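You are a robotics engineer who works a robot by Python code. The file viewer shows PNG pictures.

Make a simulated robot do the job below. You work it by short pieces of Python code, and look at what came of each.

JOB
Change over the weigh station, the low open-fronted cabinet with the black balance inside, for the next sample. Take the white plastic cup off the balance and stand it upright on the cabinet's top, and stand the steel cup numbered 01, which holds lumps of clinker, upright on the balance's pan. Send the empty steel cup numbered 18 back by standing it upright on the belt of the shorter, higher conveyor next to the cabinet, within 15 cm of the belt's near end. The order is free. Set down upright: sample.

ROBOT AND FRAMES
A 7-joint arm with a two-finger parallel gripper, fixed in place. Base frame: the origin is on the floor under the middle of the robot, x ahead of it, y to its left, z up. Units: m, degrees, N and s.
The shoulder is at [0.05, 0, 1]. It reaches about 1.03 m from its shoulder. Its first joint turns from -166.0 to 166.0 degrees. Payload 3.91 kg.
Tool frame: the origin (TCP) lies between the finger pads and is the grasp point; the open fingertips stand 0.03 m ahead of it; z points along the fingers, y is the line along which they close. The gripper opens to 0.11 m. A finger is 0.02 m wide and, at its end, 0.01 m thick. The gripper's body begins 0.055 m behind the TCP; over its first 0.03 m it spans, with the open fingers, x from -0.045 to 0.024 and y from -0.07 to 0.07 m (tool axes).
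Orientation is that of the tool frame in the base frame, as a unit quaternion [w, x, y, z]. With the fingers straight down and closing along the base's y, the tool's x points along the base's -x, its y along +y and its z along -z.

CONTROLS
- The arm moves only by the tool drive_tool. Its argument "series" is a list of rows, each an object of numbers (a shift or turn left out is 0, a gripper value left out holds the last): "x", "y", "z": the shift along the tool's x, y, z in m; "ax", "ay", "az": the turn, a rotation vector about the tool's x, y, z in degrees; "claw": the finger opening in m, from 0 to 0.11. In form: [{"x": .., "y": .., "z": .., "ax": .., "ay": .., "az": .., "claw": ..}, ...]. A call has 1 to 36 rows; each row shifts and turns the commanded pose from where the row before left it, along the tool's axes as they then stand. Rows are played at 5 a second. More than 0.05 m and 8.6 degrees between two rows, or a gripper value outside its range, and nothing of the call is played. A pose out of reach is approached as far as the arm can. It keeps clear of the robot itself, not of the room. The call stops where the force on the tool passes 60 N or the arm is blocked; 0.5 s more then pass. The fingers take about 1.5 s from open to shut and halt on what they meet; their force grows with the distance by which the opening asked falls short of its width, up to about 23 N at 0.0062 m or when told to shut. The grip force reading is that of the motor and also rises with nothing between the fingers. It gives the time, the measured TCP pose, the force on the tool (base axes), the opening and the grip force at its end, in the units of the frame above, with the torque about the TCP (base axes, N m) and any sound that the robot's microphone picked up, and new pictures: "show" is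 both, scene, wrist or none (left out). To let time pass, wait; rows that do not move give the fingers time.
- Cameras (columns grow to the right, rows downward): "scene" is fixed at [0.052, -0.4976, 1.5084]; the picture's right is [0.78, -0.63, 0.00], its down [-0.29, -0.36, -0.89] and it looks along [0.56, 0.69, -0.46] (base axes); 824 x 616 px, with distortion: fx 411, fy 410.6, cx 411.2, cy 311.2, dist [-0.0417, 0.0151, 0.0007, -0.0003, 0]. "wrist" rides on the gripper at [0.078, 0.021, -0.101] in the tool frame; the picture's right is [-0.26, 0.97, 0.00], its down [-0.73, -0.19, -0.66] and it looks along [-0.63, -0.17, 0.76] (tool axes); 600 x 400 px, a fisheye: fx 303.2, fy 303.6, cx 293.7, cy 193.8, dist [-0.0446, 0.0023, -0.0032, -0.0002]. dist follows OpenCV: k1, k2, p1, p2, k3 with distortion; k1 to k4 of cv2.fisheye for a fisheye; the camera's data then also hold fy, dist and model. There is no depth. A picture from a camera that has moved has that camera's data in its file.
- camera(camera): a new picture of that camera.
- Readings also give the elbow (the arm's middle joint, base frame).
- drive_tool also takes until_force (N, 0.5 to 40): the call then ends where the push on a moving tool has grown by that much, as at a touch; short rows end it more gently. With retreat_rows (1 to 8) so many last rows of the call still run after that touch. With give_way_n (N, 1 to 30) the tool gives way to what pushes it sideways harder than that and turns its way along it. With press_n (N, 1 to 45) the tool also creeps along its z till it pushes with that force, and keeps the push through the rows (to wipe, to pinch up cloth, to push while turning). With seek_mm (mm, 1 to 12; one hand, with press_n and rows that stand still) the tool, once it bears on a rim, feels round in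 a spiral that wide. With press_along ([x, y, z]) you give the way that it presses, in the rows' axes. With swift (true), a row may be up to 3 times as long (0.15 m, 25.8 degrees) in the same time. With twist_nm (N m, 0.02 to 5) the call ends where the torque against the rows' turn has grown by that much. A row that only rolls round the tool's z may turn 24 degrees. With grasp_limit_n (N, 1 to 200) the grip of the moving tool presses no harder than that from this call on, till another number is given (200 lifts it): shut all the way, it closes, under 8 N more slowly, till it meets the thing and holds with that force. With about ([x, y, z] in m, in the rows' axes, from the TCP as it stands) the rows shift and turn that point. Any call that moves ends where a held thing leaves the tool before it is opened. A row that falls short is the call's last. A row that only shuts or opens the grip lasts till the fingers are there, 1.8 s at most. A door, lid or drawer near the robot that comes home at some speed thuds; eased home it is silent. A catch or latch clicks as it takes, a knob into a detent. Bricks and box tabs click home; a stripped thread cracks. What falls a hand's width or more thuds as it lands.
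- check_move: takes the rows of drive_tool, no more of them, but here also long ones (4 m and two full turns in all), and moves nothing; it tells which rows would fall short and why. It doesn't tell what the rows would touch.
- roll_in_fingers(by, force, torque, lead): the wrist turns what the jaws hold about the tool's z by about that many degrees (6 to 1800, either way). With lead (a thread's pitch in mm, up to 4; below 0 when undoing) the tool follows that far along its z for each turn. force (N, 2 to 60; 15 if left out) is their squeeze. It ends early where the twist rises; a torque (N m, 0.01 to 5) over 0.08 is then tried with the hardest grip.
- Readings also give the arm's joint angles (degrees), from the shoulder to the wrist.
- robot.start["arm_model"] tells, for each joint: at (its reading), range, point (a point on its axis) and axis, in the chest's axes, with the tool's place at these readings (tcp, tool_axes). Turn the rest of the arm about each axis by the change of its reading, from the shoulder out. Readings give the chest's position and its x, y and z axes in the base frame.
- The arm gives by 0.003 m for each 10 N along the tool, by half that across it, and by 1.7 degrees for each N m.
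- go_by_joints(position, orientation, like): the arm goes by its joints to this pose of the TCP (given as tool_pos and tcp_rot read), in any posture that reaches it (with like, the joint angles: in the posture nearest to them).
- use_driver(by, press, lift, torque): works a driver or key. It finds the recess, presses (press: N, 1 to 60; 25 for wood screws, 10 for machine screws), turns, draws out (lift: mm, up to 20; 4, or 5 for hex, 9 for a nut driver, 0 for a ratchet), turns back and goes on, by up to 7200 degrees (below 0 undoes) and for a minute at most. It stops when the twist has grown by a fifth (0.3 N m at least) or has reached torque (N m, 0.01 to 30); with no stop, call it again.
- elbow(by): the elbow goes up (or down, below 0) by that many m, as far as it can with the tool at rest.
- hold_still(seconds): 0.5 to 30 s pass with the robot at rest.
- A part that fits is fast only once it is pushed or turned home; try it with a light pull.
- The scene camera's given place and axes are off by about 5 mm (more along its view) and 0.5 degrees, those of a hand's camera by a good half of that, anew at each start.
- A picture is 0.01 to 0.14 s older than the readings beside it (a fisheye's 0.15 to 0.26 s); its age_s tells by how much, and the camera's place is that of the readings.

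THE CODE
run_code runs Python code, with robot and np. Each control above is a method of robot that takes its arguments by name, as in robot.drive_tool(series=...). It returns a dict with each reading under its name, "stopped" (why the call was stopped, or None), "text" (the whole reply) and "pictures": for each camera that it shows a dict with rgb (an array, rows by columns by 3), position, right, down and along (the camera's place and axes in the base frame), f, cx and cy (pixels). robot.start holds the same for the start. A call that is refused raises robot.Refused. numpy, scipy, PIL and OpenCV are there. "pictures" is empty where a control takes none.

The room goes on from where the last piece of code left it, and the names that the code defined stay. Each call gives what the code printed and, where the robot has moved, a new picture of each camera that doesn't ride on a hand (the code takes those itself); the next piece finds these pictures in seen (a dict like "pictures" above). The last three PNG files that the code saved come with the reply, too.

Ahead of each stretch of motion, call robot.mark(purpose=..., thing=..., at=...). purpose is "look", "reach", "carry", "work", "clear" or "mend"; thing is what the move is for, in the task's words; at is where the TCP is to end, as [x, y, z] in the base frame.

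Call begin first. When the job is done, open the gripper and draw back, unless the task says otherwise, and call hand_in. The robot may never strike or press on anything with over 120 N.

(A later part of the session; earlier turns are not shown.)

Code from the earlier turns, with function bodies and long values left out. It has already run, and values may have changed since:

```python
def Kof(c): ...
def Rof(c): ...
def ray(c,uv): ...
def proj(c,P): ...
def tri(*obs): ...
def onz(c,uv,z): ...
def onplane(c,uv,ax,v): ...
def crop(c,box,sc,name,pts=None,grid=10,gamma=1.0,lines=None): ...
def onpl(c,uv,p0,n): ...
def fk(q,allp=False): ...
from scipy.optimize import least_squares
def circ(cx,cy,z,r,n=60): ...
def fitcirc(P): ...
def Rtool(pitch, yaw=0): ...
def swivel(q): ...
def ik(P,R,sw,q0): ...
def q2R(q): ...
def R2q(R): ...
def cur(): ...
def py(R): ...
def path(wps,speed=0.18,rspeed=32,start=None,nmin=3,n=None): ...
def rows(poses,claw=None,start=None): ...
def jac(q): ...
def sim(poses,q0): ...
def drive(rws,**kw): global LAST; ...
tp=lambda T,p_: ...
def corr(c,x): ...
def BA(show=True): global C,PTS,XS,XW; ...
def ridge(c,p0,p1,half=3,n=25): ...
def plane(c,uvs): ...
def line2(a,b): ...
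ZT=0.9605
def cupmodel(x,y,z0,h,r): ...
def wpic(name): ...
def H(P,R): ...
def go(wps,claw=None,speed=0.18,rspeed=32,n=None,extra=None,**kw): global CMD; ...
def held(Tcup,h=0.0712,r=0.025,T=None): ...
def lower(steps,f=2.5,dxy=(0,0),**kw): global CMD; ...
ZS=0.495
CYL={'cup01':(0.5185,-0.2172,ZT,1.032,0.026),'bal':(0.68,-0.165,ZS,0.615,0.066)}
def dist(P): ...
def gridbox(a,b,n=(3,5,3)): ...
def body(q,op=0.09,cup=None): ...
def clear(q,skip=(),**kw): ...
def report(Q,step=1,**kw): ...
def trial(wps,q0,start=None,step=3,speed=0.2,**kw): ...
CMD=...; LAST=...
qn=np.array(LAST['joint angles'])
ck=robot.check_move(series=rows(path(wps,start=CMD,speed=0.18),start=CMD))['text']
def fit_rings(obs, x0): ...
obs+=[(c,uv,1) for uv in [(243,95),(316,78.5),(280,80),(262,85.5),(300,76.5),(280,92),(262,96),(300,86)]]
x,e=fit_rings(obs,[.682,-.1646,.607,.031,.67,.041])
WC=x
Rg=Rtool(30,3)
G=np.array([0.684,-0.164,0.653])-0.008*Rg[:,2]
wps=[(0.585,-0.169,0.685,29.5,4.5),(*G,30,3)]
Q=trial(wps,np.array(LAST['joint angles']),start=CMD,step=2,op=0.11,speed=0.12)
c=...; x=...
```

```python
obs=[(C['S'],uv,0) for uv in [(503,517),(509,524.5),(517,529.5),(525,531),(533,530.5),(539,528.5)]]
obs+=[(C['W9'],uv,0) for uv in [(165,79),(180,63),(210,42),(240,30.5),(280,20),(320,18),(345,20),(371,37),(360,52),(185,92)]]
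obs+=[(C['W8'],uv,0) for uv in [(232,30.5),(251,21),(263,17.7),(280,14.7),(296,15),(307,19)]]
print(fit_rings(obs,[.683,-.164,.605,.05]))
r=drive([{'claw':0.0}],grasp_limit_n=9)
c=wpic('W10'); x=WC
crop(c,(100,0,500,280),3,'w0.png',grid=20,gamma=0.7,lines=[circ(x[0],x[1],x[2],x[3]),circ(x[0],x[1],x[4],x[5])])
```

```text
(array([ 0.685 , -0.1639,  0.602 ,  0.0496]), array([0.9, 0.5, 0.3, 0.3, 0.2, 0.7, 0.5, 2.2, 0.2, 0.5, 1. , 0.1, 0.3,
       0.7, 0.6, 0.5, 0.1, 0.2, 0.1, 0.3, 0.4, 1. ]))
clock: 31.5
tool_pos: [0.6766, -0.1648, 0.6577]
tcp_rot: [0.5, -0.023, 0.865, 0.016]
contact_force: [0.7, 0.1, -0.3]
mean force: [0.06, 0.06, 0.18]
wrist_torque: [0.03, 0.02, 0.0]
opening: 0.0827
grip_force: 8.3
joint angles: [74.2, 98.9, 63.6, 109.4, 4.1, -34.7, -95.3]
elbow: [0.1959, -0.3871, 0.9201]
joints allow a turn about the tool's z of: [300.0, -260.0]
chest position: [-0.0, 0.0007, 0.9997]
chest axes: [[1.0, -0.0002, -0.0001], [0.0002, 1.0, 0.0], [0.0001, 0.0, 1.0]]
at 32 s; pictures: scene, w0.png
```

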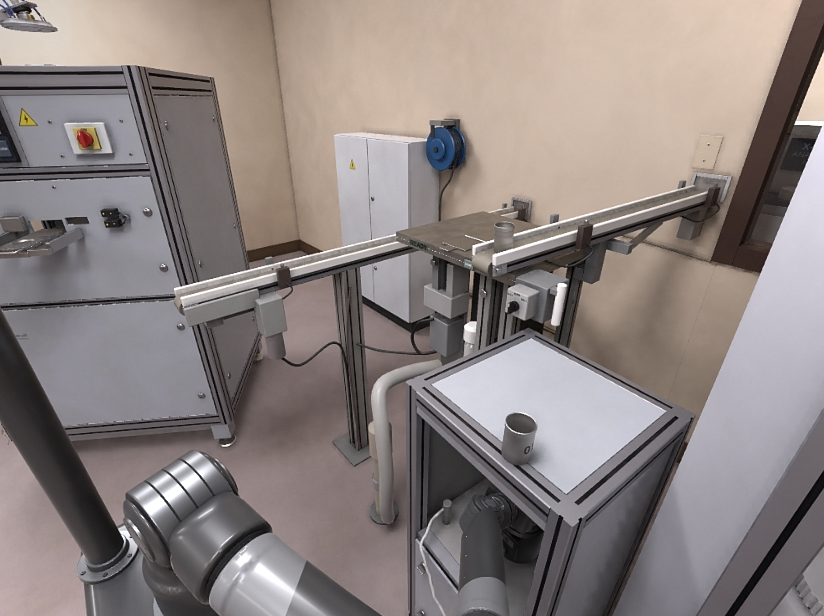

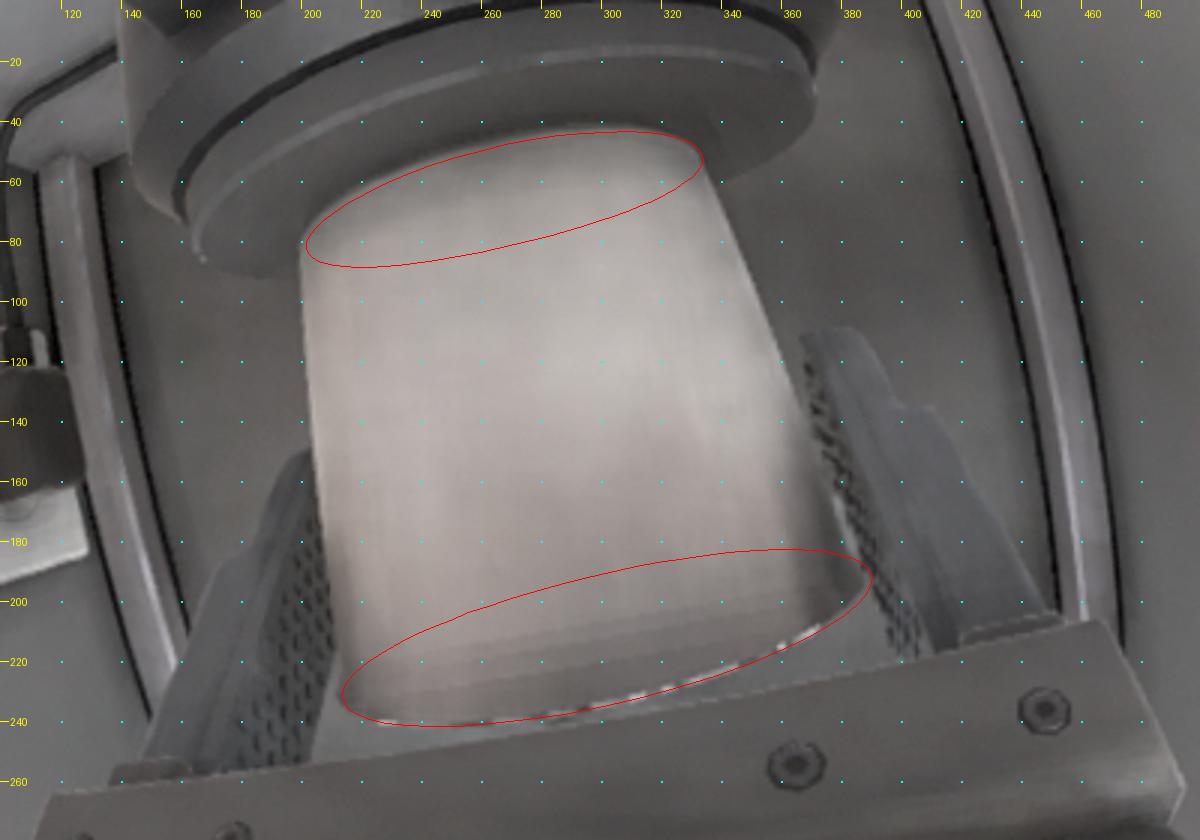

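```python
Tg=H(*cur()); CUPW=np.linalg.inv(Tg)@H([0.684,-0.1645,0.6035],np.eye(3))
qn=np.array(LAST['joint angles'])
wpsW=[(0.672,-0.1645,0.678,30,3),(0.585,-0.169,0.70,30,5),(0.47,-0.183,0.745,30,12),(0.405,-0.22,0.83,30,20),(0.395,-0.228,0.95,30,23),(0.405,-0.195,1.05,30,22),(0.49,-0.10,1.07,30,14),(0.578,-0.058,1.04,30,8)]
kw=dict(op=0.083,cup=(-0.054,0.016,0.05),skip=[('cup','bal')])
Q=trial(wpsW,qn,start=CMD,step=2,speed=0.17,**kw)
print(robot.check_move(series=rows(path(wpsW,start=CMD,speed=0.17),start=CMD))['text'])
Q=trial([(0.578,-0.058,1.0145,30,8)],Q[-1],op=0.11,step=5)
CYL['white']=(0.585,-0.057,ZT,1.03,0.043)
print('to 01')
Q=trial([(0.50,-0.07,1.06,30,9),(0.44,-0.16,1.07,30,14),(0.445,-0.232,1.045,30,14),(0.512,-0.219,1.015,30,12)],Q[-1],op=0.1,step=2,speed=0.15)
print('01 in')
Q=trial([(0.508,-0.22,1.035,30,12),(0.43,-0.232,1.03,30,19),(0.405,-0.228,0.93,30,22),(0.412,-0.215,0.82,30,19),(0.47,-0.183,0.745,30,11),(0.585,-0.169,0.70,30,5),(0.68,-0.164,0.675,30,3),(0.68,-0.164,0.657,30,3)],Q[-1],op=0.05,step=2,speed=0.15,cup=(-0.055,0.016,0.03),skip=['cup01',('cup','bal')])
```

```text
[ 0.667 -0.165  0.682] [30.  3.] [ 75.  96.  64. 113.   6. -36. -95.] sw 80 [(0.042, 'fore', 'wallR'), (0.049, 'fore', 'roof')]
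[ 0.598 -0.168  0.697] [30.  5.] [ 84.  94.  62. 123.   4. -36. -96.] sw 79 [(0.051, 'wrist', 'roof'), (0.067, 'fingers', 'bal')]
[ 0.531 -0.174  0.717] [30.  8.] [ 93.  90.  60. 132.   2. -33. -97.] sw 76 [(0.06, 'hand', 'wallR'), (0.077, 'fingers', 'wallR')]
[ 0.471 -0.183  0.744] [30. 12.] [102.  85.  60. 139.   1. -25. -98.] sw 71 [(0.058, 'hand', 'wallR'), (0.072, 'fingers', 'wallR')]
[ 0.424 -0.206  0.79 ] [30. 17.] [112.  75.  63. 141.   2. -11. -98.] sw 65 [(0.061, 'fingers', 'wallR'), (0.064, 'hand', 'wallR')]
[ 0.402 -0.222  0.848] [30. 21.] [118.  67.  70. 142.   4.   1. -95.] sw 61 [(0.048, 'cup', 'roof'), (0.055, 'fingers', 'wallR')]
[ 0.396 -0.227  0.917] [30. 23.] [124.  59.  80. 141.   8.  10. -91.] sw 58 [(0.033, 'fingers', 'roof'), (0.035, 'cup', 'roof')]
[ 0.396 -0.223  0.989] [30. 23.] [130.  52.  91. 140.  13.  17. -85.] sw 55 [(0.035, 'cup', 'roof'), (0.039, 'fingers', 'roof')]
[ 0.404 -0.196  1.049] [30. 22.] [135.  47. 103. 140.  18.  20. -79.] sw 51 [(0.041, 'cup', 'cup01'), (0.043, 'fingers', 'cup01')]
[ 0.438 -0.149  1.064] [30. 19.] [131.  42. 109. 142.  24.  10. -74.] sw 46 [(0.024, 'fingers', 'cup01'), (0.031, 'cup', 'cup01')]
[ 0.492 -0.098  1.07 ] [30. 14.] [120.  35. 110. 141.  30.  -2. -68.] sw 38 [(0.046, 'fingers', 'cup01'), (0.048, 'cup', 'cup01')]
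[ 0.548 -0.068  1.055] [30. 10.] [101.  32.  99. 137.  33. -13. -64.] sw 35 [(0.04, 'cup', 'roof'), (0.053, 'hand', 'cup01')]
[ 0.578 -0.058  1.04 ] [30.  8.] [ 90.  32.  90. 135.  33. -18. -63.] sw 34 [(0.025, 'cup', 'roof'), (0.036, 'cup', 'wallL')]
n 26 max dq [10.  5.  7.  6.  4.  8.  3.]
every row is in reach
[ 0.578 -0.058  1.014] [30.  8.] [ 86.  36.  86. 136.  30. -22. -63.] sw 38 [(0.03, 'fingers', 'roof'), (0.031, 'fingers', 'wallL')]
n 3 max dq [2. 2. 2. 1. 1. 2. 0.]
to 01
[ 0.551 -0.059  1.033] [30.  8.] [ 95.  33.  95. 139.  32. -19. -63.] sw 36 [(0.005, 'fingers', 'white'), (0.049, 'fingers', 'roof')]
[ 0.503 -0.069  1.059] [30.  9.] [114.  32. 110. 143.  34. -12. -64.] sw 35 [(0.036, 'fingers', 'white'), (0.061, 'fingers', 'cup01')]
[ 0.461 -0.106  1.067] [30. 12.] [128.  36. 115. 145.  31.  -2. -69.] sw 39 [(0.034, 'fingers', 'cup01'), (0.069, 'fingers', 'white')]
[ 0.44  -0.165  1.07 ] [30. 14.] [133.  40. 110. 141.  26.   8. -73.] sw 44 [(0.022, 'fingers', 'cup01'), (0.086, 'fingers', 'roof')]
[ 0.444 -0.229  1.05 ] [30. 14.] [129.  43.  99. 136.  22.  12. -78.] sw 48 [(0.038, 'fingers', 'cup01'), (0.066, 'fingers', 'roof')]
[ 0.477 -0.229  1.027] [30. 13.] [119.  45.  92. 134.  22.   6. -79.] sw 48 [(0.024, 'fingers', 'cup01'), (0.043, 'fingers', 'roof')]
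[ 0.512 -0.219  1.015] [30. 12.] [111.  45.  88. 132.  23.   1. -78.] sw 48 [(0.024, 'fingers', 'cup01'), (0.03, 'hand', 'cup01')]
n 14 max dq [10.  3.  8.  3.  3.  6.  3.]
01 in
[ 0.504 -0.221  1.035] [30. 12.] [115.  43.  91. 132.  24.   4. -77.] sw 46 [(0.019, 'cup', 'roof'), (0.051, 'fingers', 'roof')]
[ 0.438 -0.231  1.031] [30. 18.] [127.  46.  95. 135.  20.  15. -81.] sw 50 [(0.021, 'cup', 'roof'), (0.048, 'fingers', 'roof')]
[ 0.413 -0.231  0.995] [30. 21.] [128.  51.  91. 138.  16.  16. -86.] sw 53 [(0.034, 'fingers', 'roof'), (0.038, 'cup', 'roof')]
[ 0.405 -0.228  0.925] [30. 22.] [123.  58.  81. 141.  11.  10. -91.] sw 57 [(0.031, 'fingers', 'roof'), (0.046, 'cup', 'roof')]
[ 0.408 -0.222  0.864] [30. 21.] [118.  65.  72. 142.   7.   2. -96.] sw 60 [(0.049, 'cup', 'roof'), (0.053, 'fingers', 'roof')]
[ 0.415 -0.212  0.808] [30. 18.] [114.  73.  65. 142.   4.  -7. -99.] sw 64 [(0.068, 'hand', 'wallR'), (0.069, 'hand', 'roof')]
[ 0.45  -0.19   0.761] [30. 13.] [ 106.   82.   61.  141.    2.  -21. -100.] sw 70 [(0.059, 'hand', 'wallR'), (0.083, 'hand', 'roof')]
[ 0.497 -0.178  0.73 ] [30.  9.] [ 99.  89.  60. 136.   2. -30. -99.] sw 75 [(0.059, 'hand', 'wallR'), (0.089, 'hand', 'roof')]
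[ 0.554 -0.171  0.709] [30.  6.] [ 90.  93.  62. 129.   3. -35. -98.] sw 78 [(0.062, 'hand', 'wallR'), (0.07, 'wrist', 'roof')]
[ 0.618 -0.167  0.693] [30.  4.] [ 82.  95.  63. 120.   5. -37. -97.] sw 80 [(0.045, 'wrist', 'roof'), (0.062, 'fore', 'roof')]
[ 0.678 -0.164  0.68 ] [30.  3.] [ 74.  97.  65. 111.   7. -36. -97.] sw 81 [(0.036, 'fore', 'wallR'), (0.047, 'fore', 'roof')]
[ 0.68  -0.164  0.657] [30.  3.] [ 74. 100.  64. 109.   5. -35. -97.] sw 82 [(0.026, 'fingers', 'bal'), (0.036, 'fore', 'wallR')]
n 24 max dq [6. 5. 5. 5. 3. 7. 3.]
at 32 s; pictures: scene
```

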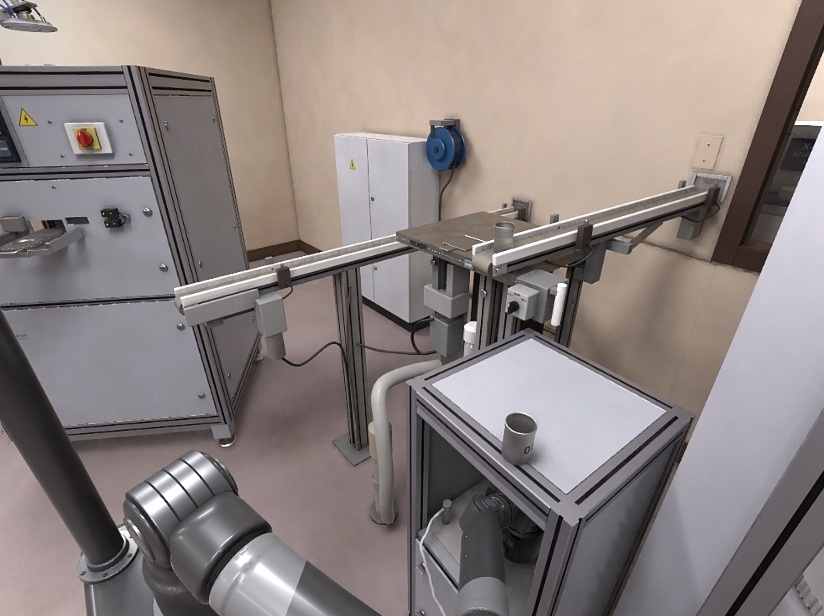

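```python
robot.mark(purpose='carry',thing='white plastic cup',at=[0.578,-0.058,1.015])
wpsW=[(0.674,-0.1645,0.678,30,3),(0.585,-0.169,0.70,30,5),(0.47,-0.183,0.745,30,12),(0.405,-0.22,0.83,30,20),(0.395,-0.228,0.95,30,23),(0.403,-0.195,1.062,30,22),(0.49,-0.095,1.085,30,14),(0.578,-0.058,1.038,30,8)]
CYL.pop('white')
ps=path(wpsW,start=CMD,speed=0.16); Q=sim(ps,qn); m=min(clear(q,**kw)[0] for q in Q); print(len(ps),m)
if m[0]>0.02:
    r=go(wpsW,speed=0.16)
    c=wpic('W11')
    def heldW():
        T=H(*cur())@CUPW
        return [circ(0,0,z,r_)@T[:3,:3].T+T[:3,3] for z,r_ in ((0,0.0317),(0.069,0.0428))]
    crop(c,(0,0,600,280),3,'w0.png',grid=20,lines=heldW())
    Sx=corr(robot.camera(camera='scene')['pictures']['scene'],XS)
    crop(Sx,(400,300,580,480),6,'s0.png',lines=heldW())
```

```text
28 (0.023, 'cup', 'roof')
clock: 37.5
tool_pos: [0.5795, -0.0565, 1.0372]
tcp_rot: [0.499, -0.06, 0.864, 0.035]
contact_force: [0.0, -0.6, 0.3]
wrist_torque: [0.0, -0.04, 0.03]
opening: 0.083
grip_force: 8.1
joint angles: [88.7, 32.2, 89.7, 134.8, 33.6, -18.8, -63.5]
elbow: [0.0961, -0.2241, 1.3515]
joints allow a turn about the tool's z of: [310.0, -200.0]
chest position: [-0.0, 0.0007, 0.9997]
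chest axes: [[1.0, -0.0002, -0.0001], [0.0002, 1.0, 0.0], [0.0001, 0.0, 1.0]]
cmd [ 0.578 -0.058  1.038] [30.  8.] meas [30.  8.] swivel 35 stopped None
at 38 s; pictures: scene, w0.png, s0.png
```

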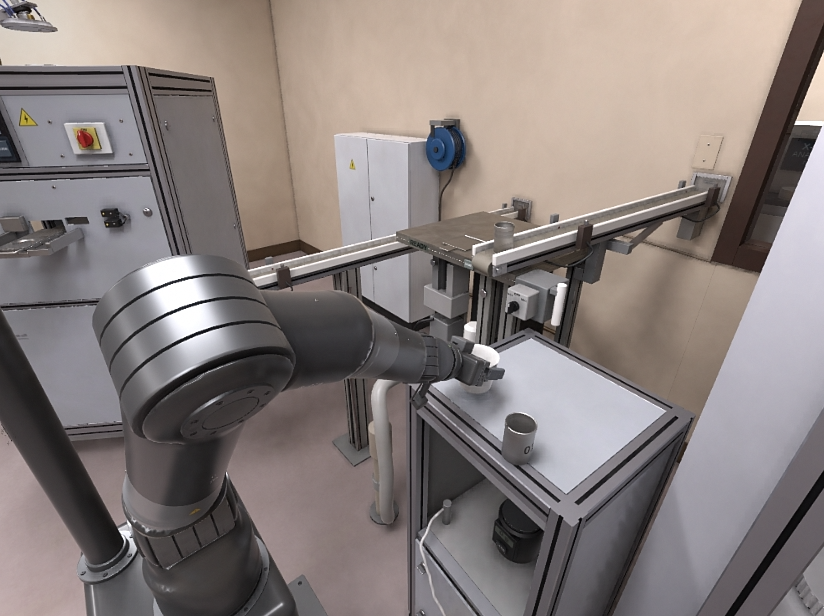

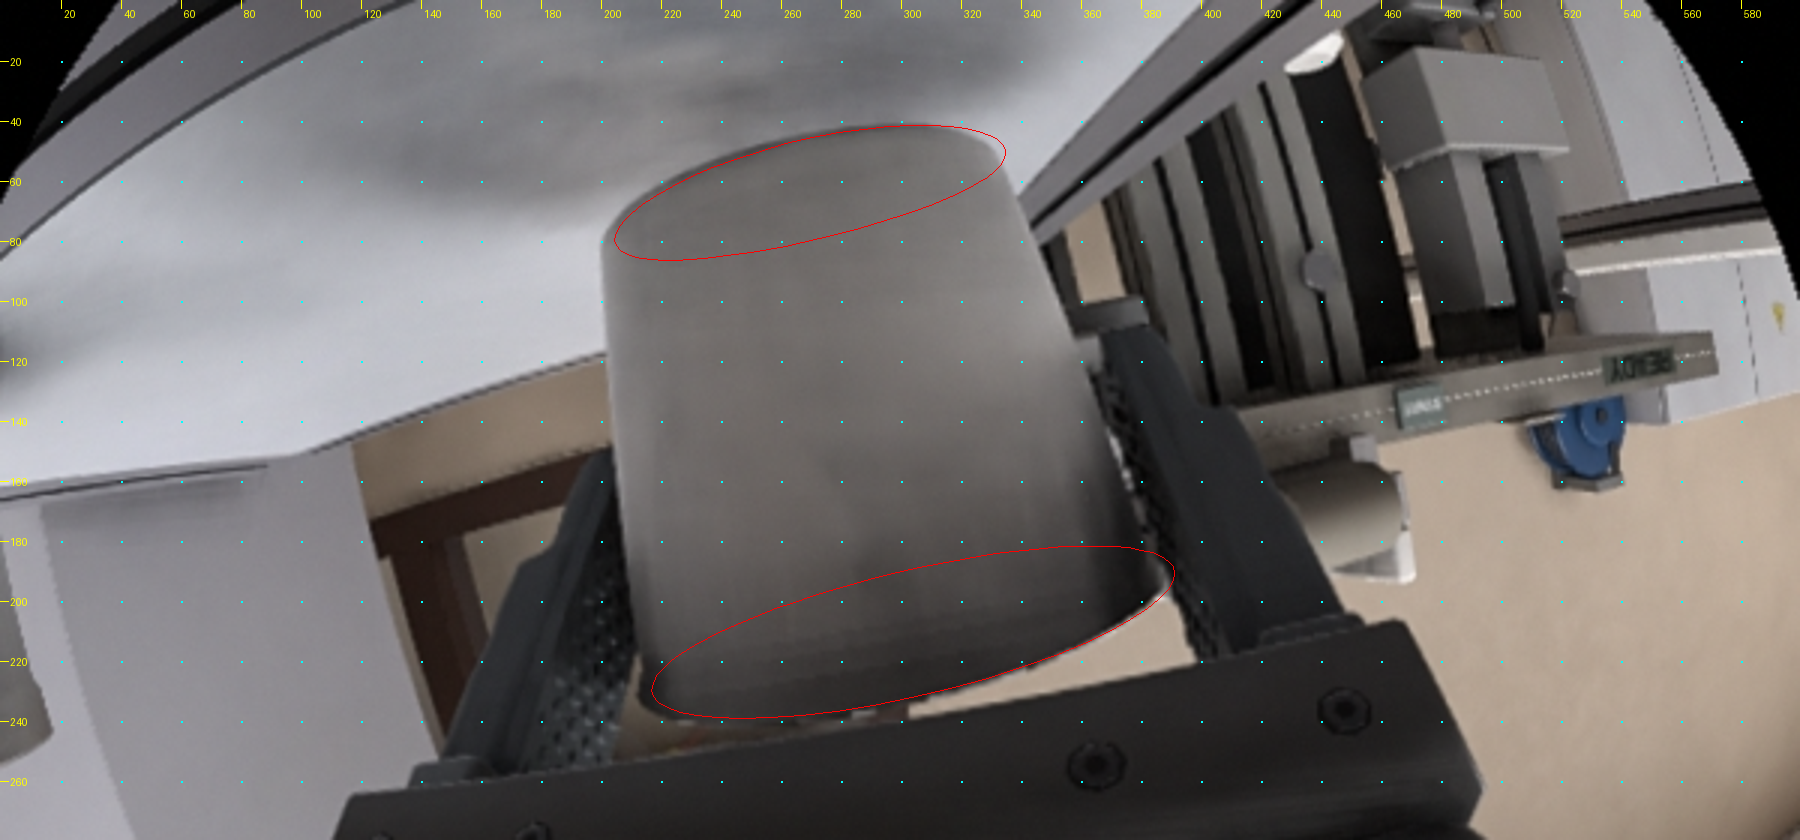

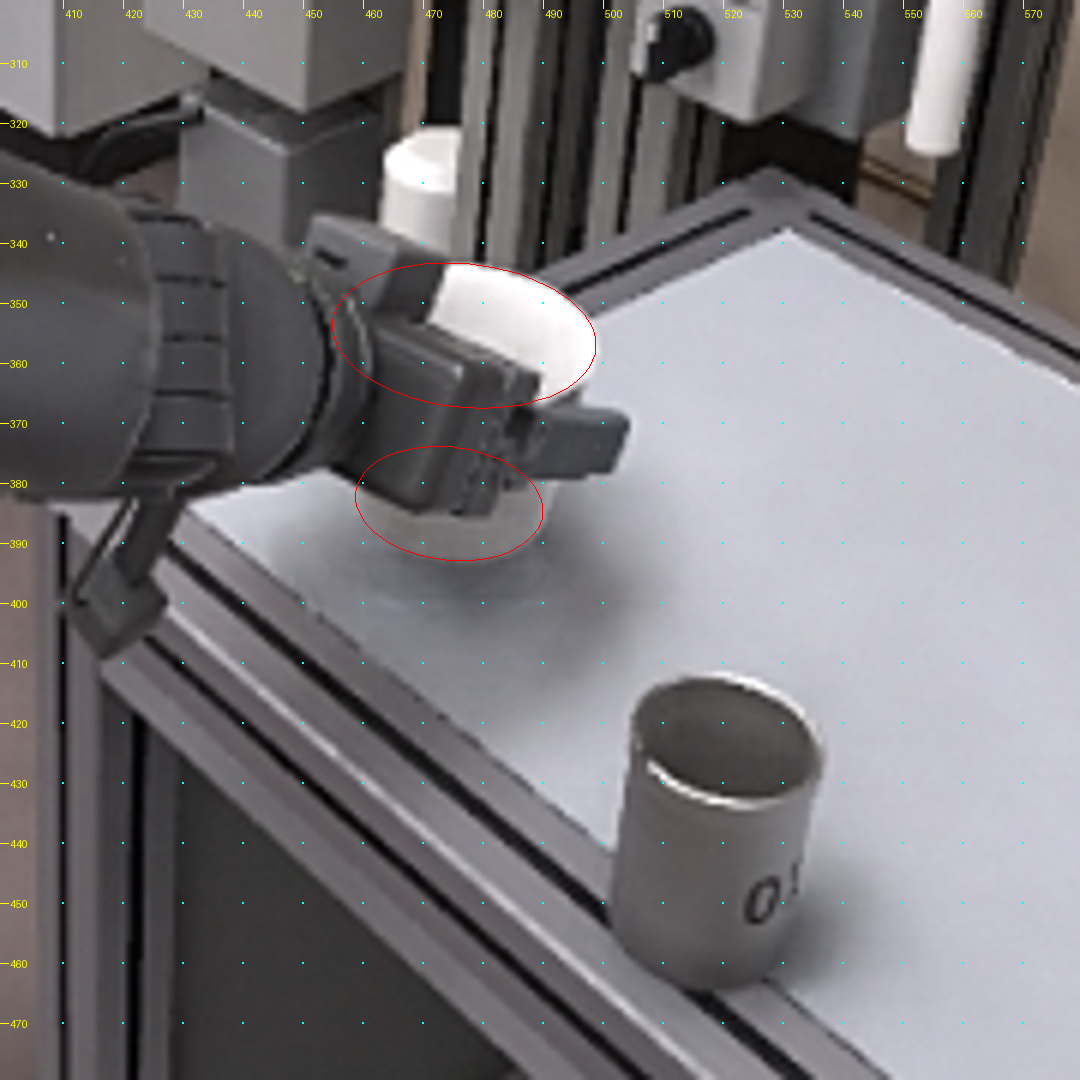

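```python
r=lower([0.0045]*4+[0.0014]*8,f=2.0)
c=wpic('W12')
crop(c,(100,0,500,280),3,'w0.png',grid=20,lines=heldW())
```

```text
clock: 40.0
tool_pos: [0.5771, -0.0579, 1.0147]
tcp_rot: [0.499, -0.06, 0.864, 0.035]
contact_force: [-0.7, -0.1, 0.8]
wrist_torque: [0.04, -0.03, -0.04]
opening: 0.083
grip_force: 8.6
joint angles: [85.6, 35.6, 86.6, 136.1, 30.7, -22.4, -63.4]
elbow: [0.1061, -0.2446, 1.3413]
joints allow a turn about the tool's z of: [310.0, -190.0]
chest position: [-0.0001, 0.0007, 0.9997]
chest axes: [[1.0, -0.0002, 0.0], [0.0002, 1.0, 0.0], [0.0, 0.0, 1.0]]
stopped in row 10: the force on the tool changed by as much as was asked; the commanded pose now lies on the row's line, as far along as the tool got
stopped stopped in row 10: the force on the tool changed by as much as was asked; the commanded pose now lies on the row's line, as far along as the tool got
at 40 s; pictures: scene, w0.png
```

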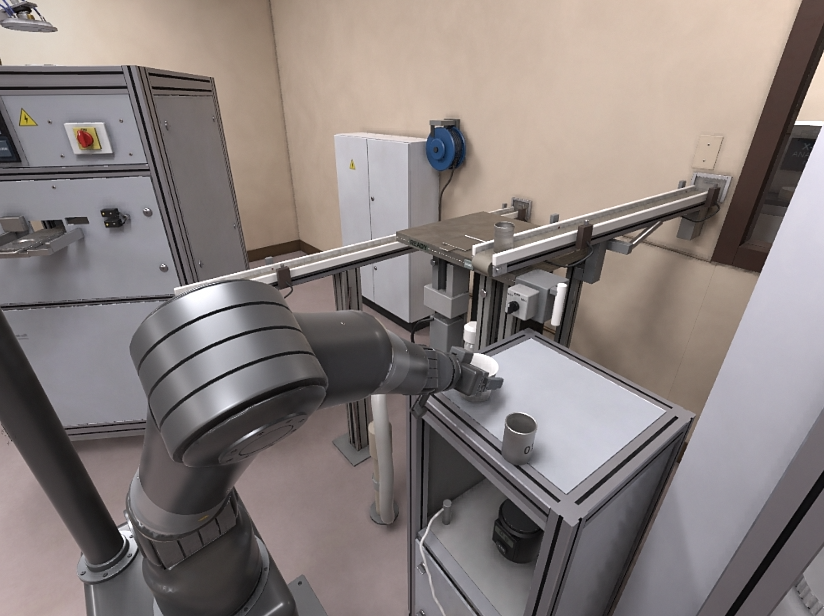

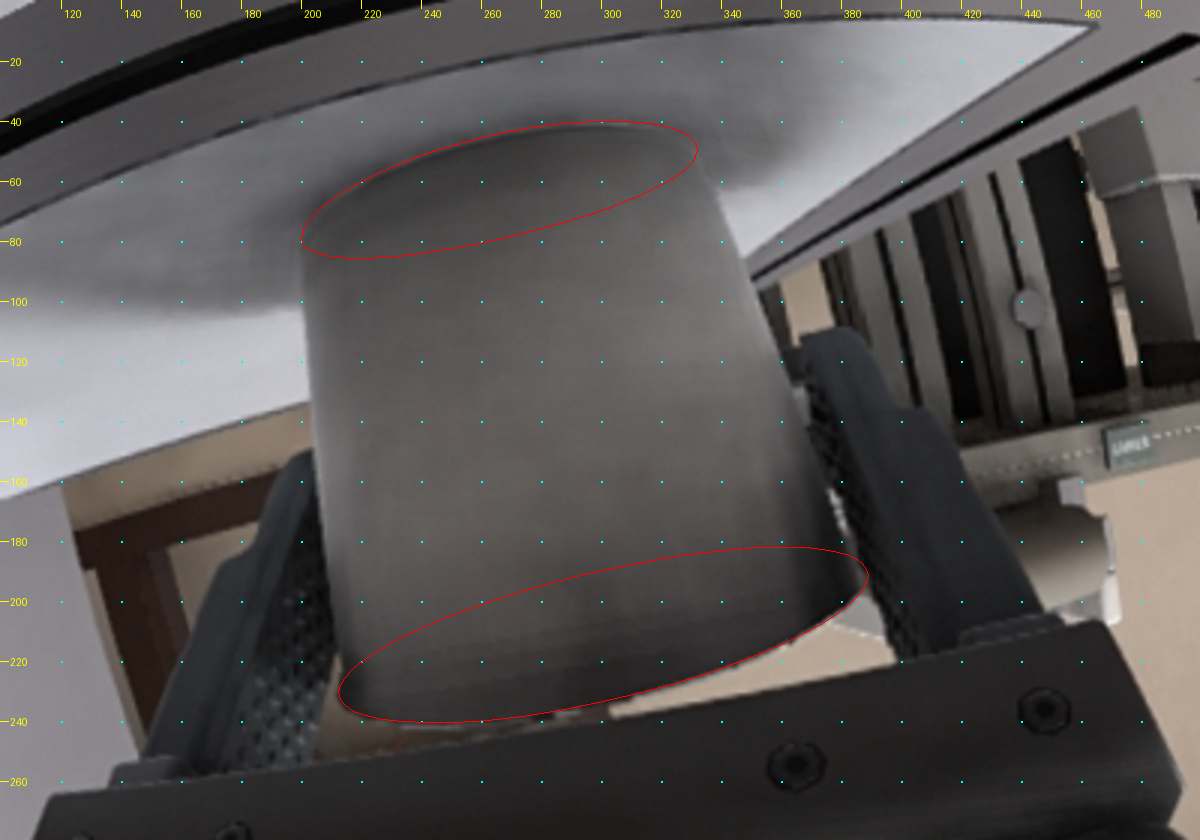

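```python
CYL['white']=(0.584,-0.057,ZT,1.03,0.043)
qn=np.array(LAST['joint angles'])
robot.mark(purpose='clear',thing='white plastic cup',at=[0.505,-0.068,1.06])
wps=[(0.54,-0.063,1.038,30,8),(0.50,-0.072,1.065,30,9),(0.442,-0.16,1.082,30,14),(0.442,-0.233,1.052,30,12)]
ps=path(wps,start=CMD,speed=0.15); Q=sim(ps,qn); report(Q,op=0.11)
print(robot.check_move(series=rows(ps,start=CMD))['text'])
```

```text
[ 0.571 -0.059  1.019] [30.  8.] [ 88.  35.  88. 137.  31. -22. -63.] sw 37 [(0.012, 'fingers', 'white'), (0.028, 'hand', 'white')]
[ 0.554 -0.061  1.029] [30.  8.] [ 94.  34.  93. 139.  31. -20. -63.] sw 36 [(0.012, 'fingers', 'white'), (0.045, 'fingers', 'roof')]
[ 0.531 -0.064  1.044] [30.  8.] [103.  32. 101. 141.  33. -17. -63.] sw 35 [(0.018, 'fingers', 'white'), (0.057, 'fingers', 'cup01')]
[ 0.507 -0.069  1.061] [30.  9.] [113.  31. 110. 142.  34. -12. -64.] sw 34 [(0.036, 'fingers', 'white'), (0.056, 'fingers', 'cup01')]
[ 0.487 -0.08   1.07 ] [30. 10.] [121.  33. 115. 143.  34.  -8. -66.] sw 35 [(0.049, 'fingers', 'cup01'), (0.052, 'fingers', 'white')]
[ 0.467 -0.101  1.076] [30. 11.] [129.  35. 117. 144.  33.  -2. -68.] sw 37 [(0.035, 'fingers', 'cup01'), (0.068, 'fingers', 'white')]
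[ 0.45  -0.129  1.08 ] [30. 13.] [134.  37. 116. 143.  30.   5. -71.] sw 40 [(0.029, 'fingers', 'cup01'), (0.086, 'fingers', 'white')]
[ 0.442 -0.156  1.082] [30. 14.] [135.  39. 113. 141.  28.   9. -73.] sw 42 [(0.029, 'fingers', 'cup01'), (0.098, 'fingers', 'roof')]
[ 0.442 -0.182  1.078] [30. 14.] [134.  39. 109. 139.  26.  11. -74.] sw 44 [(0.03, 'fingers', 'cup01'), (0.094, 'fingers', 'roof')]
[ 0.442 -0.207  1.067] [30. 13.] [132.  41. 104. 137.  25.  12. -76.] sw 45 [(0.034, 'fingers', 'cup01'), (0.083, 'fingers', 'roof')]
[ 0.442 -0.226  1.056] [30. 12.] [131.  42. 101. 136.  24.  11. -78.] sw 47 [(0.044, 'fingers', 'cup01'), (0.072, 'fingers', 'roof')]
[ 0.442 -0.233  1.052] [30. 12.] [130.  43.  99. 136.  24.  11. -78.] sw 47 [(0.048, 'fingers', 'cup01'), (0.068, 'fingers', 'roof')]
every row is in reach
at 40 s; pictures: scene
```

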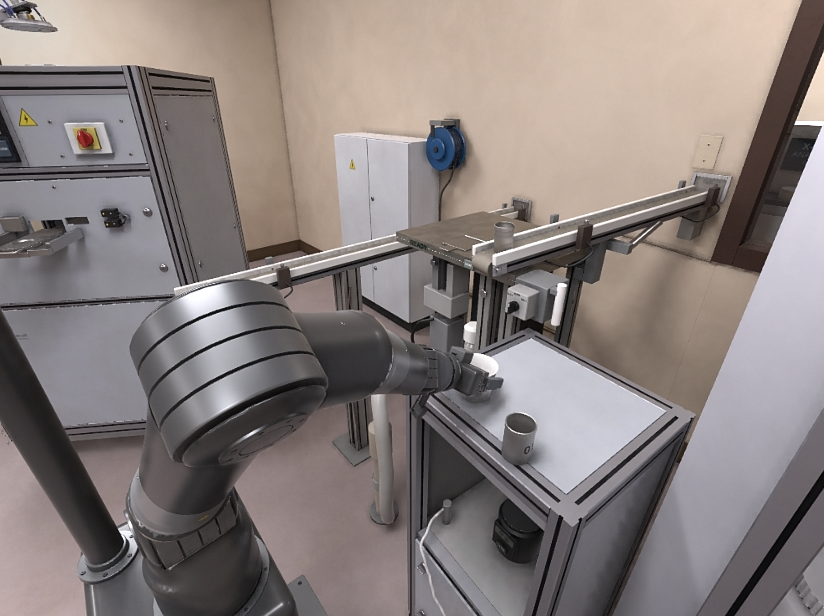

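```python
robot.mark(purpose='clear',thing='white plastic cup',at=[0.505,-0.069,1.062])
psA=path([(0.505,-0.069,1.062,30,8.5)],start=CMD,speed=0.14)
r=drive([{'claw':0.11}]+rows(psA,start=CMD)); CMD=psA[-1]
assert not r['stopped']
robot.mark(purpose='reach',thing='steel cup numbered 01',at=[0.515,-0.218,1.014])
r=go([(0.468,-0.10,1.078,30,11),(0.442,-0.165,1.082,30,14),(0.442,-0.233,1.052,30,12)],speed=0.16,claw=lambda n:list(np.linspace(0.11,0.09,n)))
c=wpic('W13')
crop(c,(0,0,600,280),3,'w0.png',grid=20,lines=cupmodel(.5185,-.2172,ZT,.0712,.025)+[circ(.584,-.057,ZT,.0317),circ(.584,-.057,ZT+.069,.0428)])
```

```text
clock: 42.3
tool_pos: [0.5055, -0.0693, 1.0618]
tcp_rot: [0.499, -0.064, 0.864, 0.038]
contact_force: [0.8, -0.5, 0.6]
wrist_torque: [-0.02, 0.01, -0.02]
opening: 0.1095
grip_force: 0.0
joint angles: [114.1, 30.9, 110.2, 142.5, 33.6, -12.2, -62.4]
elbow: [0.0032, -0.1999, 1.367]
joints allow a turn about the tool's z of: [310.0, -210.0]
chest position: [-0.0001, 0.0007, 0.9997]
chest axes: [[1.0, -0.0002, 0.0], [0.0002, 1.0, 0.0], [0.0, 0.0, 1.0]]
clock: 44.9
tool_pos: [0.4431, -0.233, 1.052]
tcp_rot: [0.497, -0.092, 0.862, 0.052]
contact_force: [0.0, 1.2, 0.6]
wrist_torque: [-0.02, 0.03, -0.03]
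opening: 0.0895
grip_force: 0.1
joint angles: [129.7, 42.3, 99.1, 136.0, 24.5, 11.0, -79.0]
elbow: [-0.0983, -0.2395, 1.3133]
joints allow a turn about the tool's z of: [300.0, -180.0]
chest position: [-0.0001, 0.0007, 0.9997]
chest axes: [[1.0, -0.0002, 0.0], [0.0002, 1.0, 0.0], [0.0, 0.0, 1.0]]
cmd [ 0.442 -0.233  1.052] [30. 12.] meas [30.1 12.1] swivel 47 stopped None
at 45 s; pictures: scene, w0.png
```

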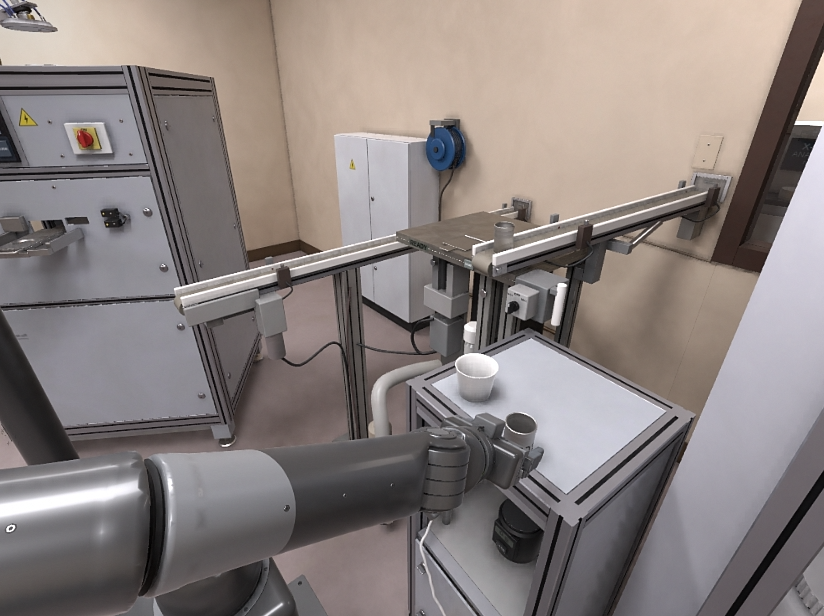

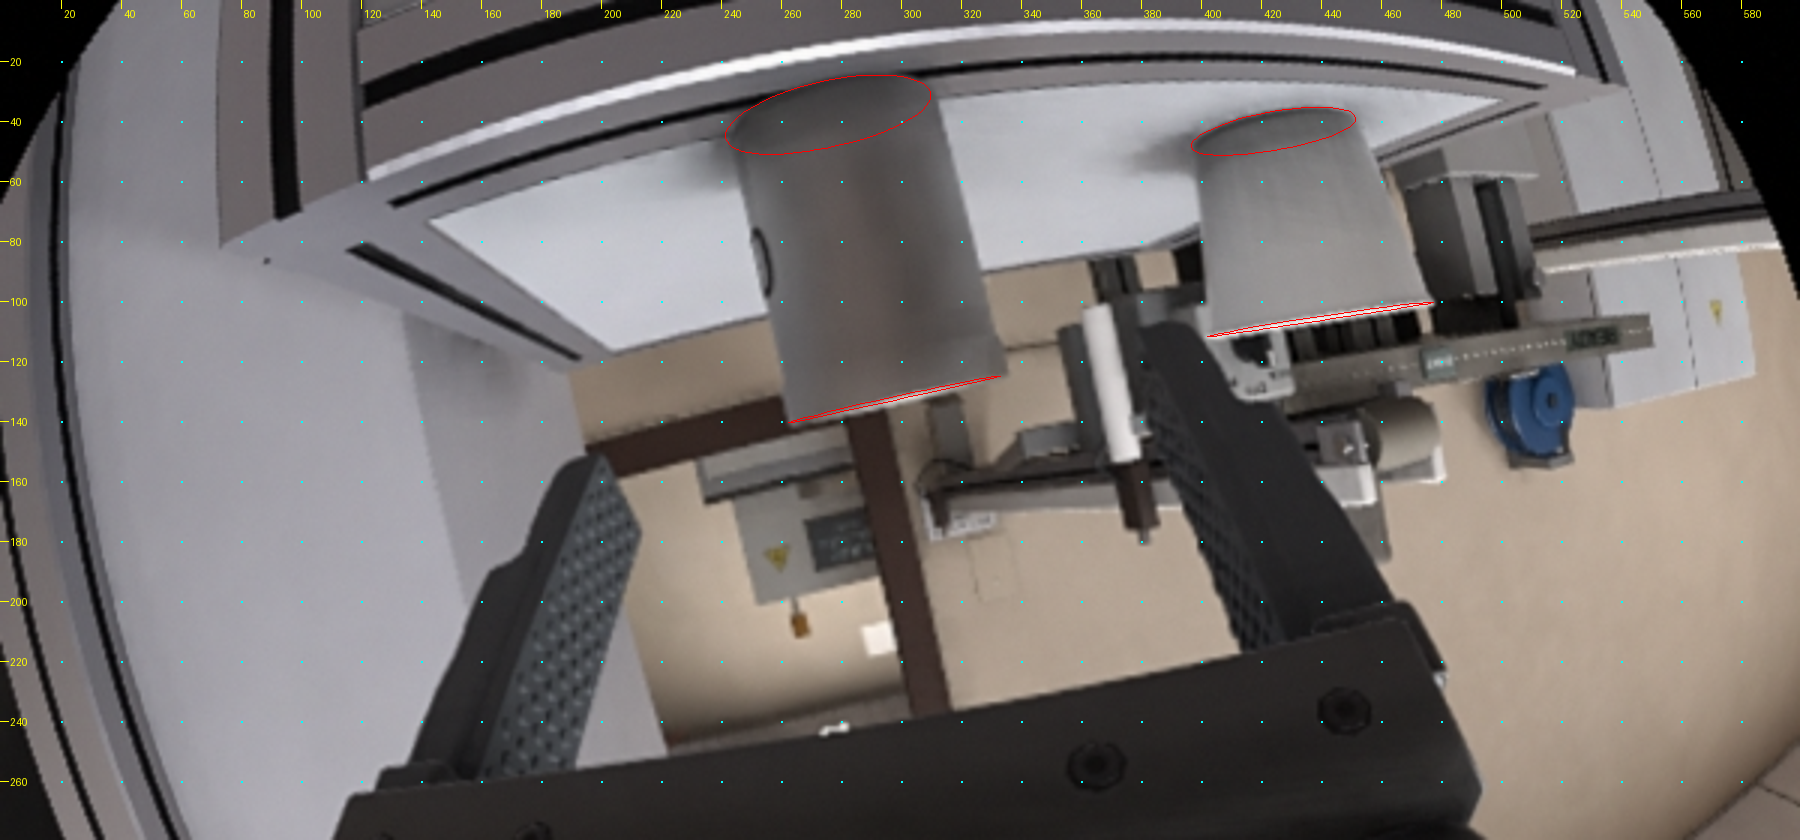

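```python
G=np.array([0.5185,-0.2167,1.0125])-0.003*Rtool(30,12)[:,2]; print(G)
r=go([(*G,30,12)],speed=0.1,claw=lambda n:list(np.linspace(0.09,0.075,n)),extra=[{'claw':0.0}],grasp_limit_n=20)
c=wpic('W14')
crop(c,(100,0,500,280),3,'w0.png',grid=20,lines=cupmodel(.5185,-.2167,ZT,.0712,.025))
Sx=corr(robot.camera(camera='scene')['pictures']['scene'],XS)
crop(Sx,(440,340,580,500),7,'s0.png')
```

```text
[ 0.516  -0.2172  1.014 ]
clock: 48.8
tool_pos: [0.5169, -0.2188, 1.0139]
tcp_rot: [0.498, -0.092, 0.861, 0.052]
contact_force: [-0.1, -0.6, 1.6]
wrist_torque: [0.0, 0.02, 0.0]
opening: 0.0499
grip_force: 18.1
joint angles: [110.0, 45.0, 87.4, 131.9, 23.4, 0.9, -78.5]
elbow: [-0.0136, -0.294, 1.2954]
joints allow a turn about the tool's z of: [310.0, -280.0]
chest position: [-0.0001, 0.0007, 0.9997]
chest axes: [[1.0, -0.0002, 0.0], [0.0002, 1.0, 0.0], [0.0, 0.0, 1.0]]
cmd [ 0.516  -0.2172  1.014 ] [30. 12.] meas [29.9 12.1] swivel 48 stopped None
at 49 s; pictures: scene, w0.png, s0.png
```

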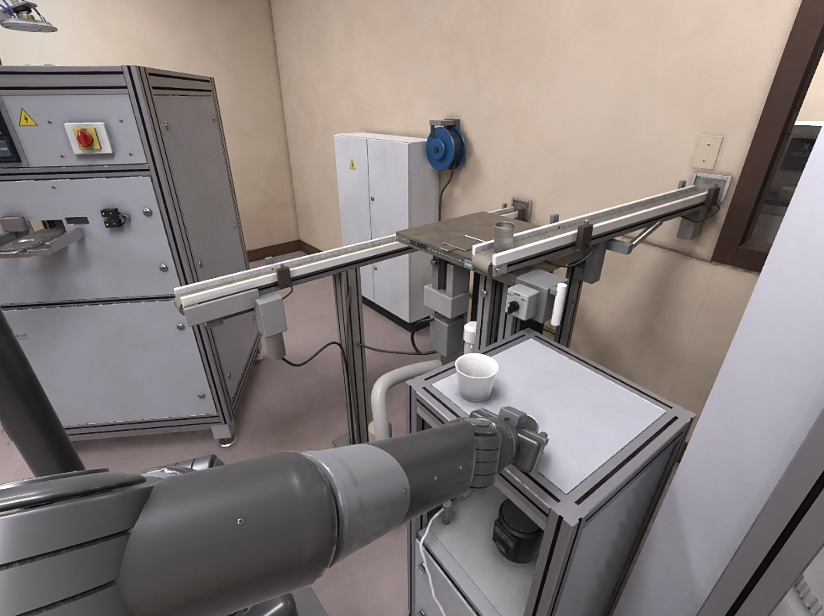

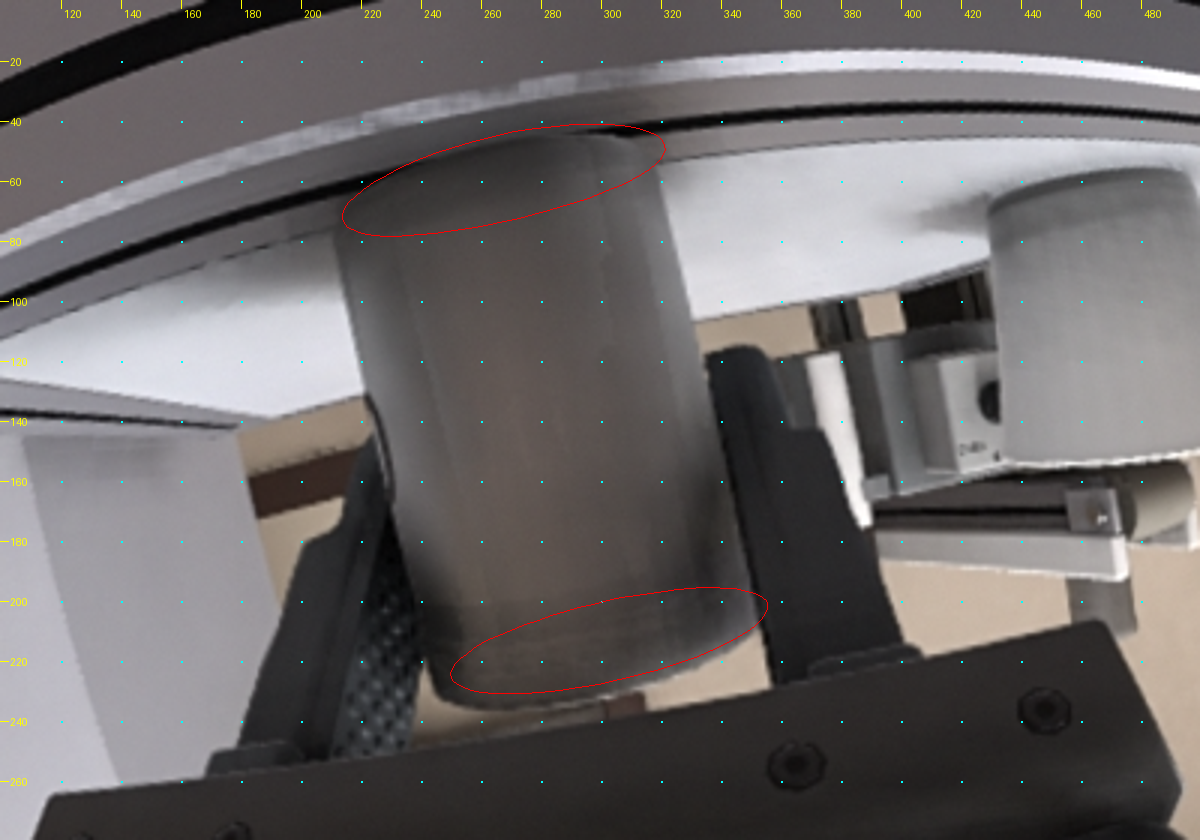

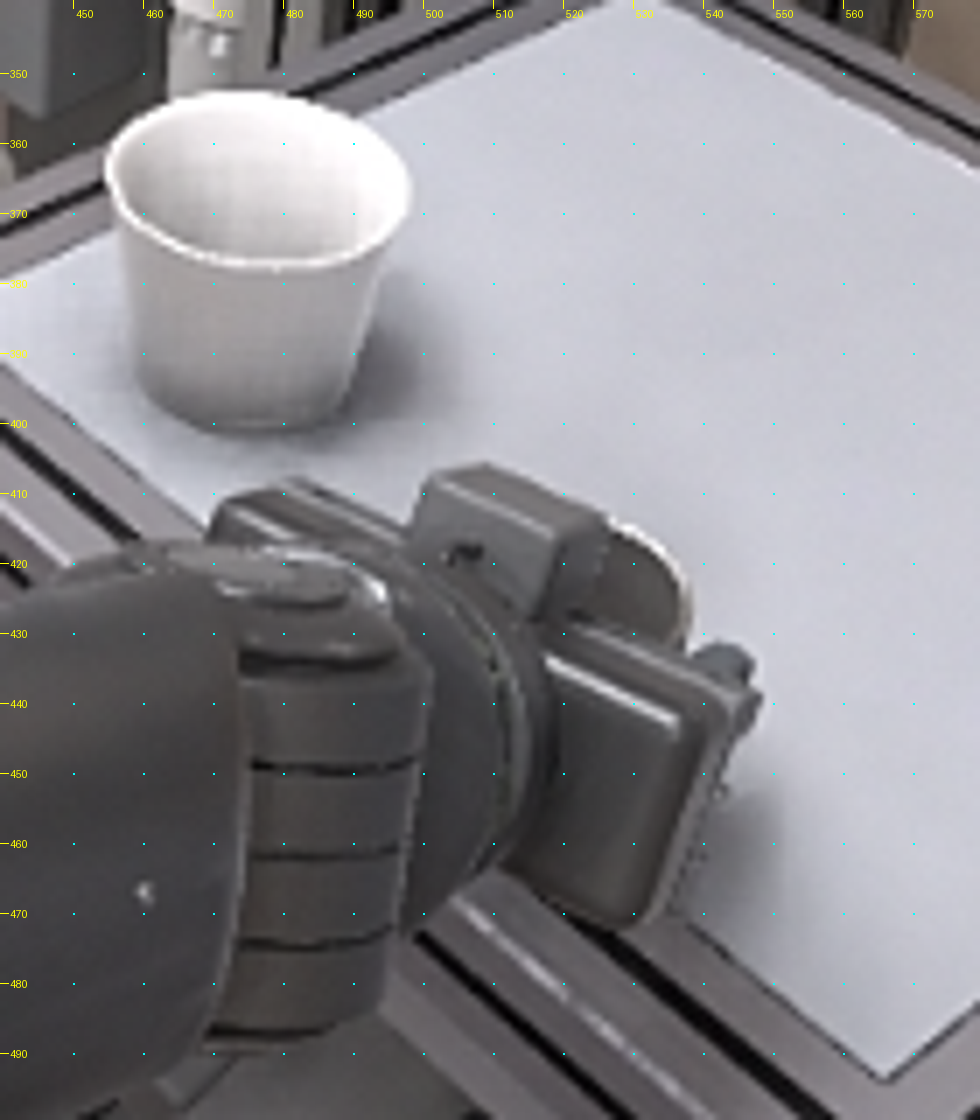

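```python
CUP01=np.linalg.inv(H(*CMD))@H([0.5185,-0.2172,ZT],np.eye(3))
qn=np.array(LAST['joint angles'])
wps=[(0.513,-0.218,1.038,30,12),(0.428,-0.232,1.036,30,19),(0.402,-0.228,0.93,30,22),(0.412,-0.215,0.82,30,19),(0.47,-0.183,0.745,30,11),(0.585,-0.169,0.70,30,5),(0.6815,-0.164,0.679,30,3)]
kw=dict(op=0.05,cup=(-0.055,0.018,0.03),skip=['cup01',('cup','bal')])
ps=path(wps,start=CMD,speed=0.14); Q=sim(ps,qn); report(Q,step=2,**kw)
ck=robot.check_move(series=rows(ps,start=CMD))['text']; print(len(ps),ck)
if ck.startswith('every row') and min(clear(q,**kw)[0][0] for q in Q[2:])>0.015:
    robot.mark(purpose='carry',thing='steel cup numbered 01',at=[0.6815,-0.164,0.657])
    r=go(wps,speed=0.14)
    c=wpic('W15')
    crop(c,(100,0,500,280),3,'w0.png',grid=20,gamma=0.7,lines=held(CUP01)+[circ(.6845,-.164,.6035,.0496),circ(.6845,-.164,.6035,.025)])
```

```text
[ 0.516 -0.217  1.023] [30. 12.] [111.  44.  89. 132.  24.   2. -78.] sw 47 [(0.008, 'cup', 'roof'), (0.039, 'fingers', 'roof')]
[ 0.491 -0.222  1.038] [30. 14.] [118.  43.  92. 133.  24.   7. -78.] sw 47 [(0.022, 'cup', 'roof'), (0.054, 'fingers', 'roof')]
[ 0.429 -0.232  1.036] [30. 19.] [129.  46.  96. 135.  20.  17. -82.] sw 50 [(0.03, 'cup', 'roof'), (0.055, 'fingers', 'roof')]
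[ 0.41  -0.231  0.999] [30. 21.] [129.  50.  91. 138.  17.  16. -86.] sw 53 [(0.038, 'fingers', 'roof'), (0.041, 'cup', 'roof')]
[ 0.402 -0.228  0.932] [30. 22.] [124.  57.  82. 141.  12.  11. -92.] sw 57 [(0.034, 'fingers', 'roof'), (0.049, 'cup', 'roof')]
[ 0.405 -0.223  0.876] [30. 21.] [120.  64.  74. 142.   9.   4. -96.] sw 59 [(0.045, 'fingers', 'roof'), (0.047, 'cup', 'roof')]
[ 0.411 -0.216  0.823] [30. 19.] [115.  71.  67. 142.   6.  -4. -99.] sw 63 [(0.067, 'hand', 'roof'), (0.068, 'hand', 'wallR')]
[ 0.435 -0.199  0.777] [30. 15.] [ 110.   79.   62.  141.    3.  -16. -100.] sw 68 [(0.061, 'hand', 'wallR'), (0.076, 'hand', 'roof')]
[ 0.474 -0.182  0.742] [30. 11.] [ 102.   86.   60.  139.    2.  -27. -100.] sw 73 [(0.058, 'hand', 'wallR'), (0.089, 'fingers', 'wallR')]
[ 0.522 -0.175  0.719] [30.  8.] [ 95.  91.  61. 133.   3. -33. -99.] sw 77 [(0.06, 'hand', 'wallR'), (0.091, 'wrist', 'roof')]
[ 0.576 -0.17   0.702] [30.  5.] [ 88.  94.  62. 126.   4. -36. -99.] sw 80 [(0.059, 'wrist', 'roof'), (0.064, 'hand', 'wallR')]
[ 0.629 -0.166  0.689] [30.  4.] [ 81.  96.  64. 119.   6. -37. -98.] sw 81 [(0.046, 'wrist', 'roof'), (0.058, 'fingers', 'bal')]
[ 0.674 -0.164  0.68 ] [30.  3.] [ 75.  98.  65. 112.   7. -36. -98.] sw 81 [(0.039, 'fore', 'wallR'), (0.049, 'fingers', 'bal')]
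26 every row is in reach
clock: 54.4
tool_pos: [0.6823, -0.1646, 0.68]
tcp_rot: [0.499, -0.025, 0.866, 0.015]
contact_force: [-0.1, -0.2, -2.4]
wrist_torque: [-0.03, 0.01, 0.02]
opening: 0.0497
grip_force: 18.7
joint angles: [73.9, 97.2, 65.4, 110.2, 7.9, -35.1, -97.5]
elbow: [0.1974, -0.3869, 0.9293]
joints allow a turn about the tool's z of: [300.0, -270.0]
chest position: [-0.0, 0.0007, 0.9997]
chest axes: [[1.0, -0.0003, -0.0001], [0.0003, 1.0, 0.0], [0.0001, 0.0, 1.0]]
cmd [ 0.6815 -0.164   0.679 ] [30.  3.] meas [30.1  3.3] swivel 81 stopped None
at 55 s; pictures: scene, w0.png
```

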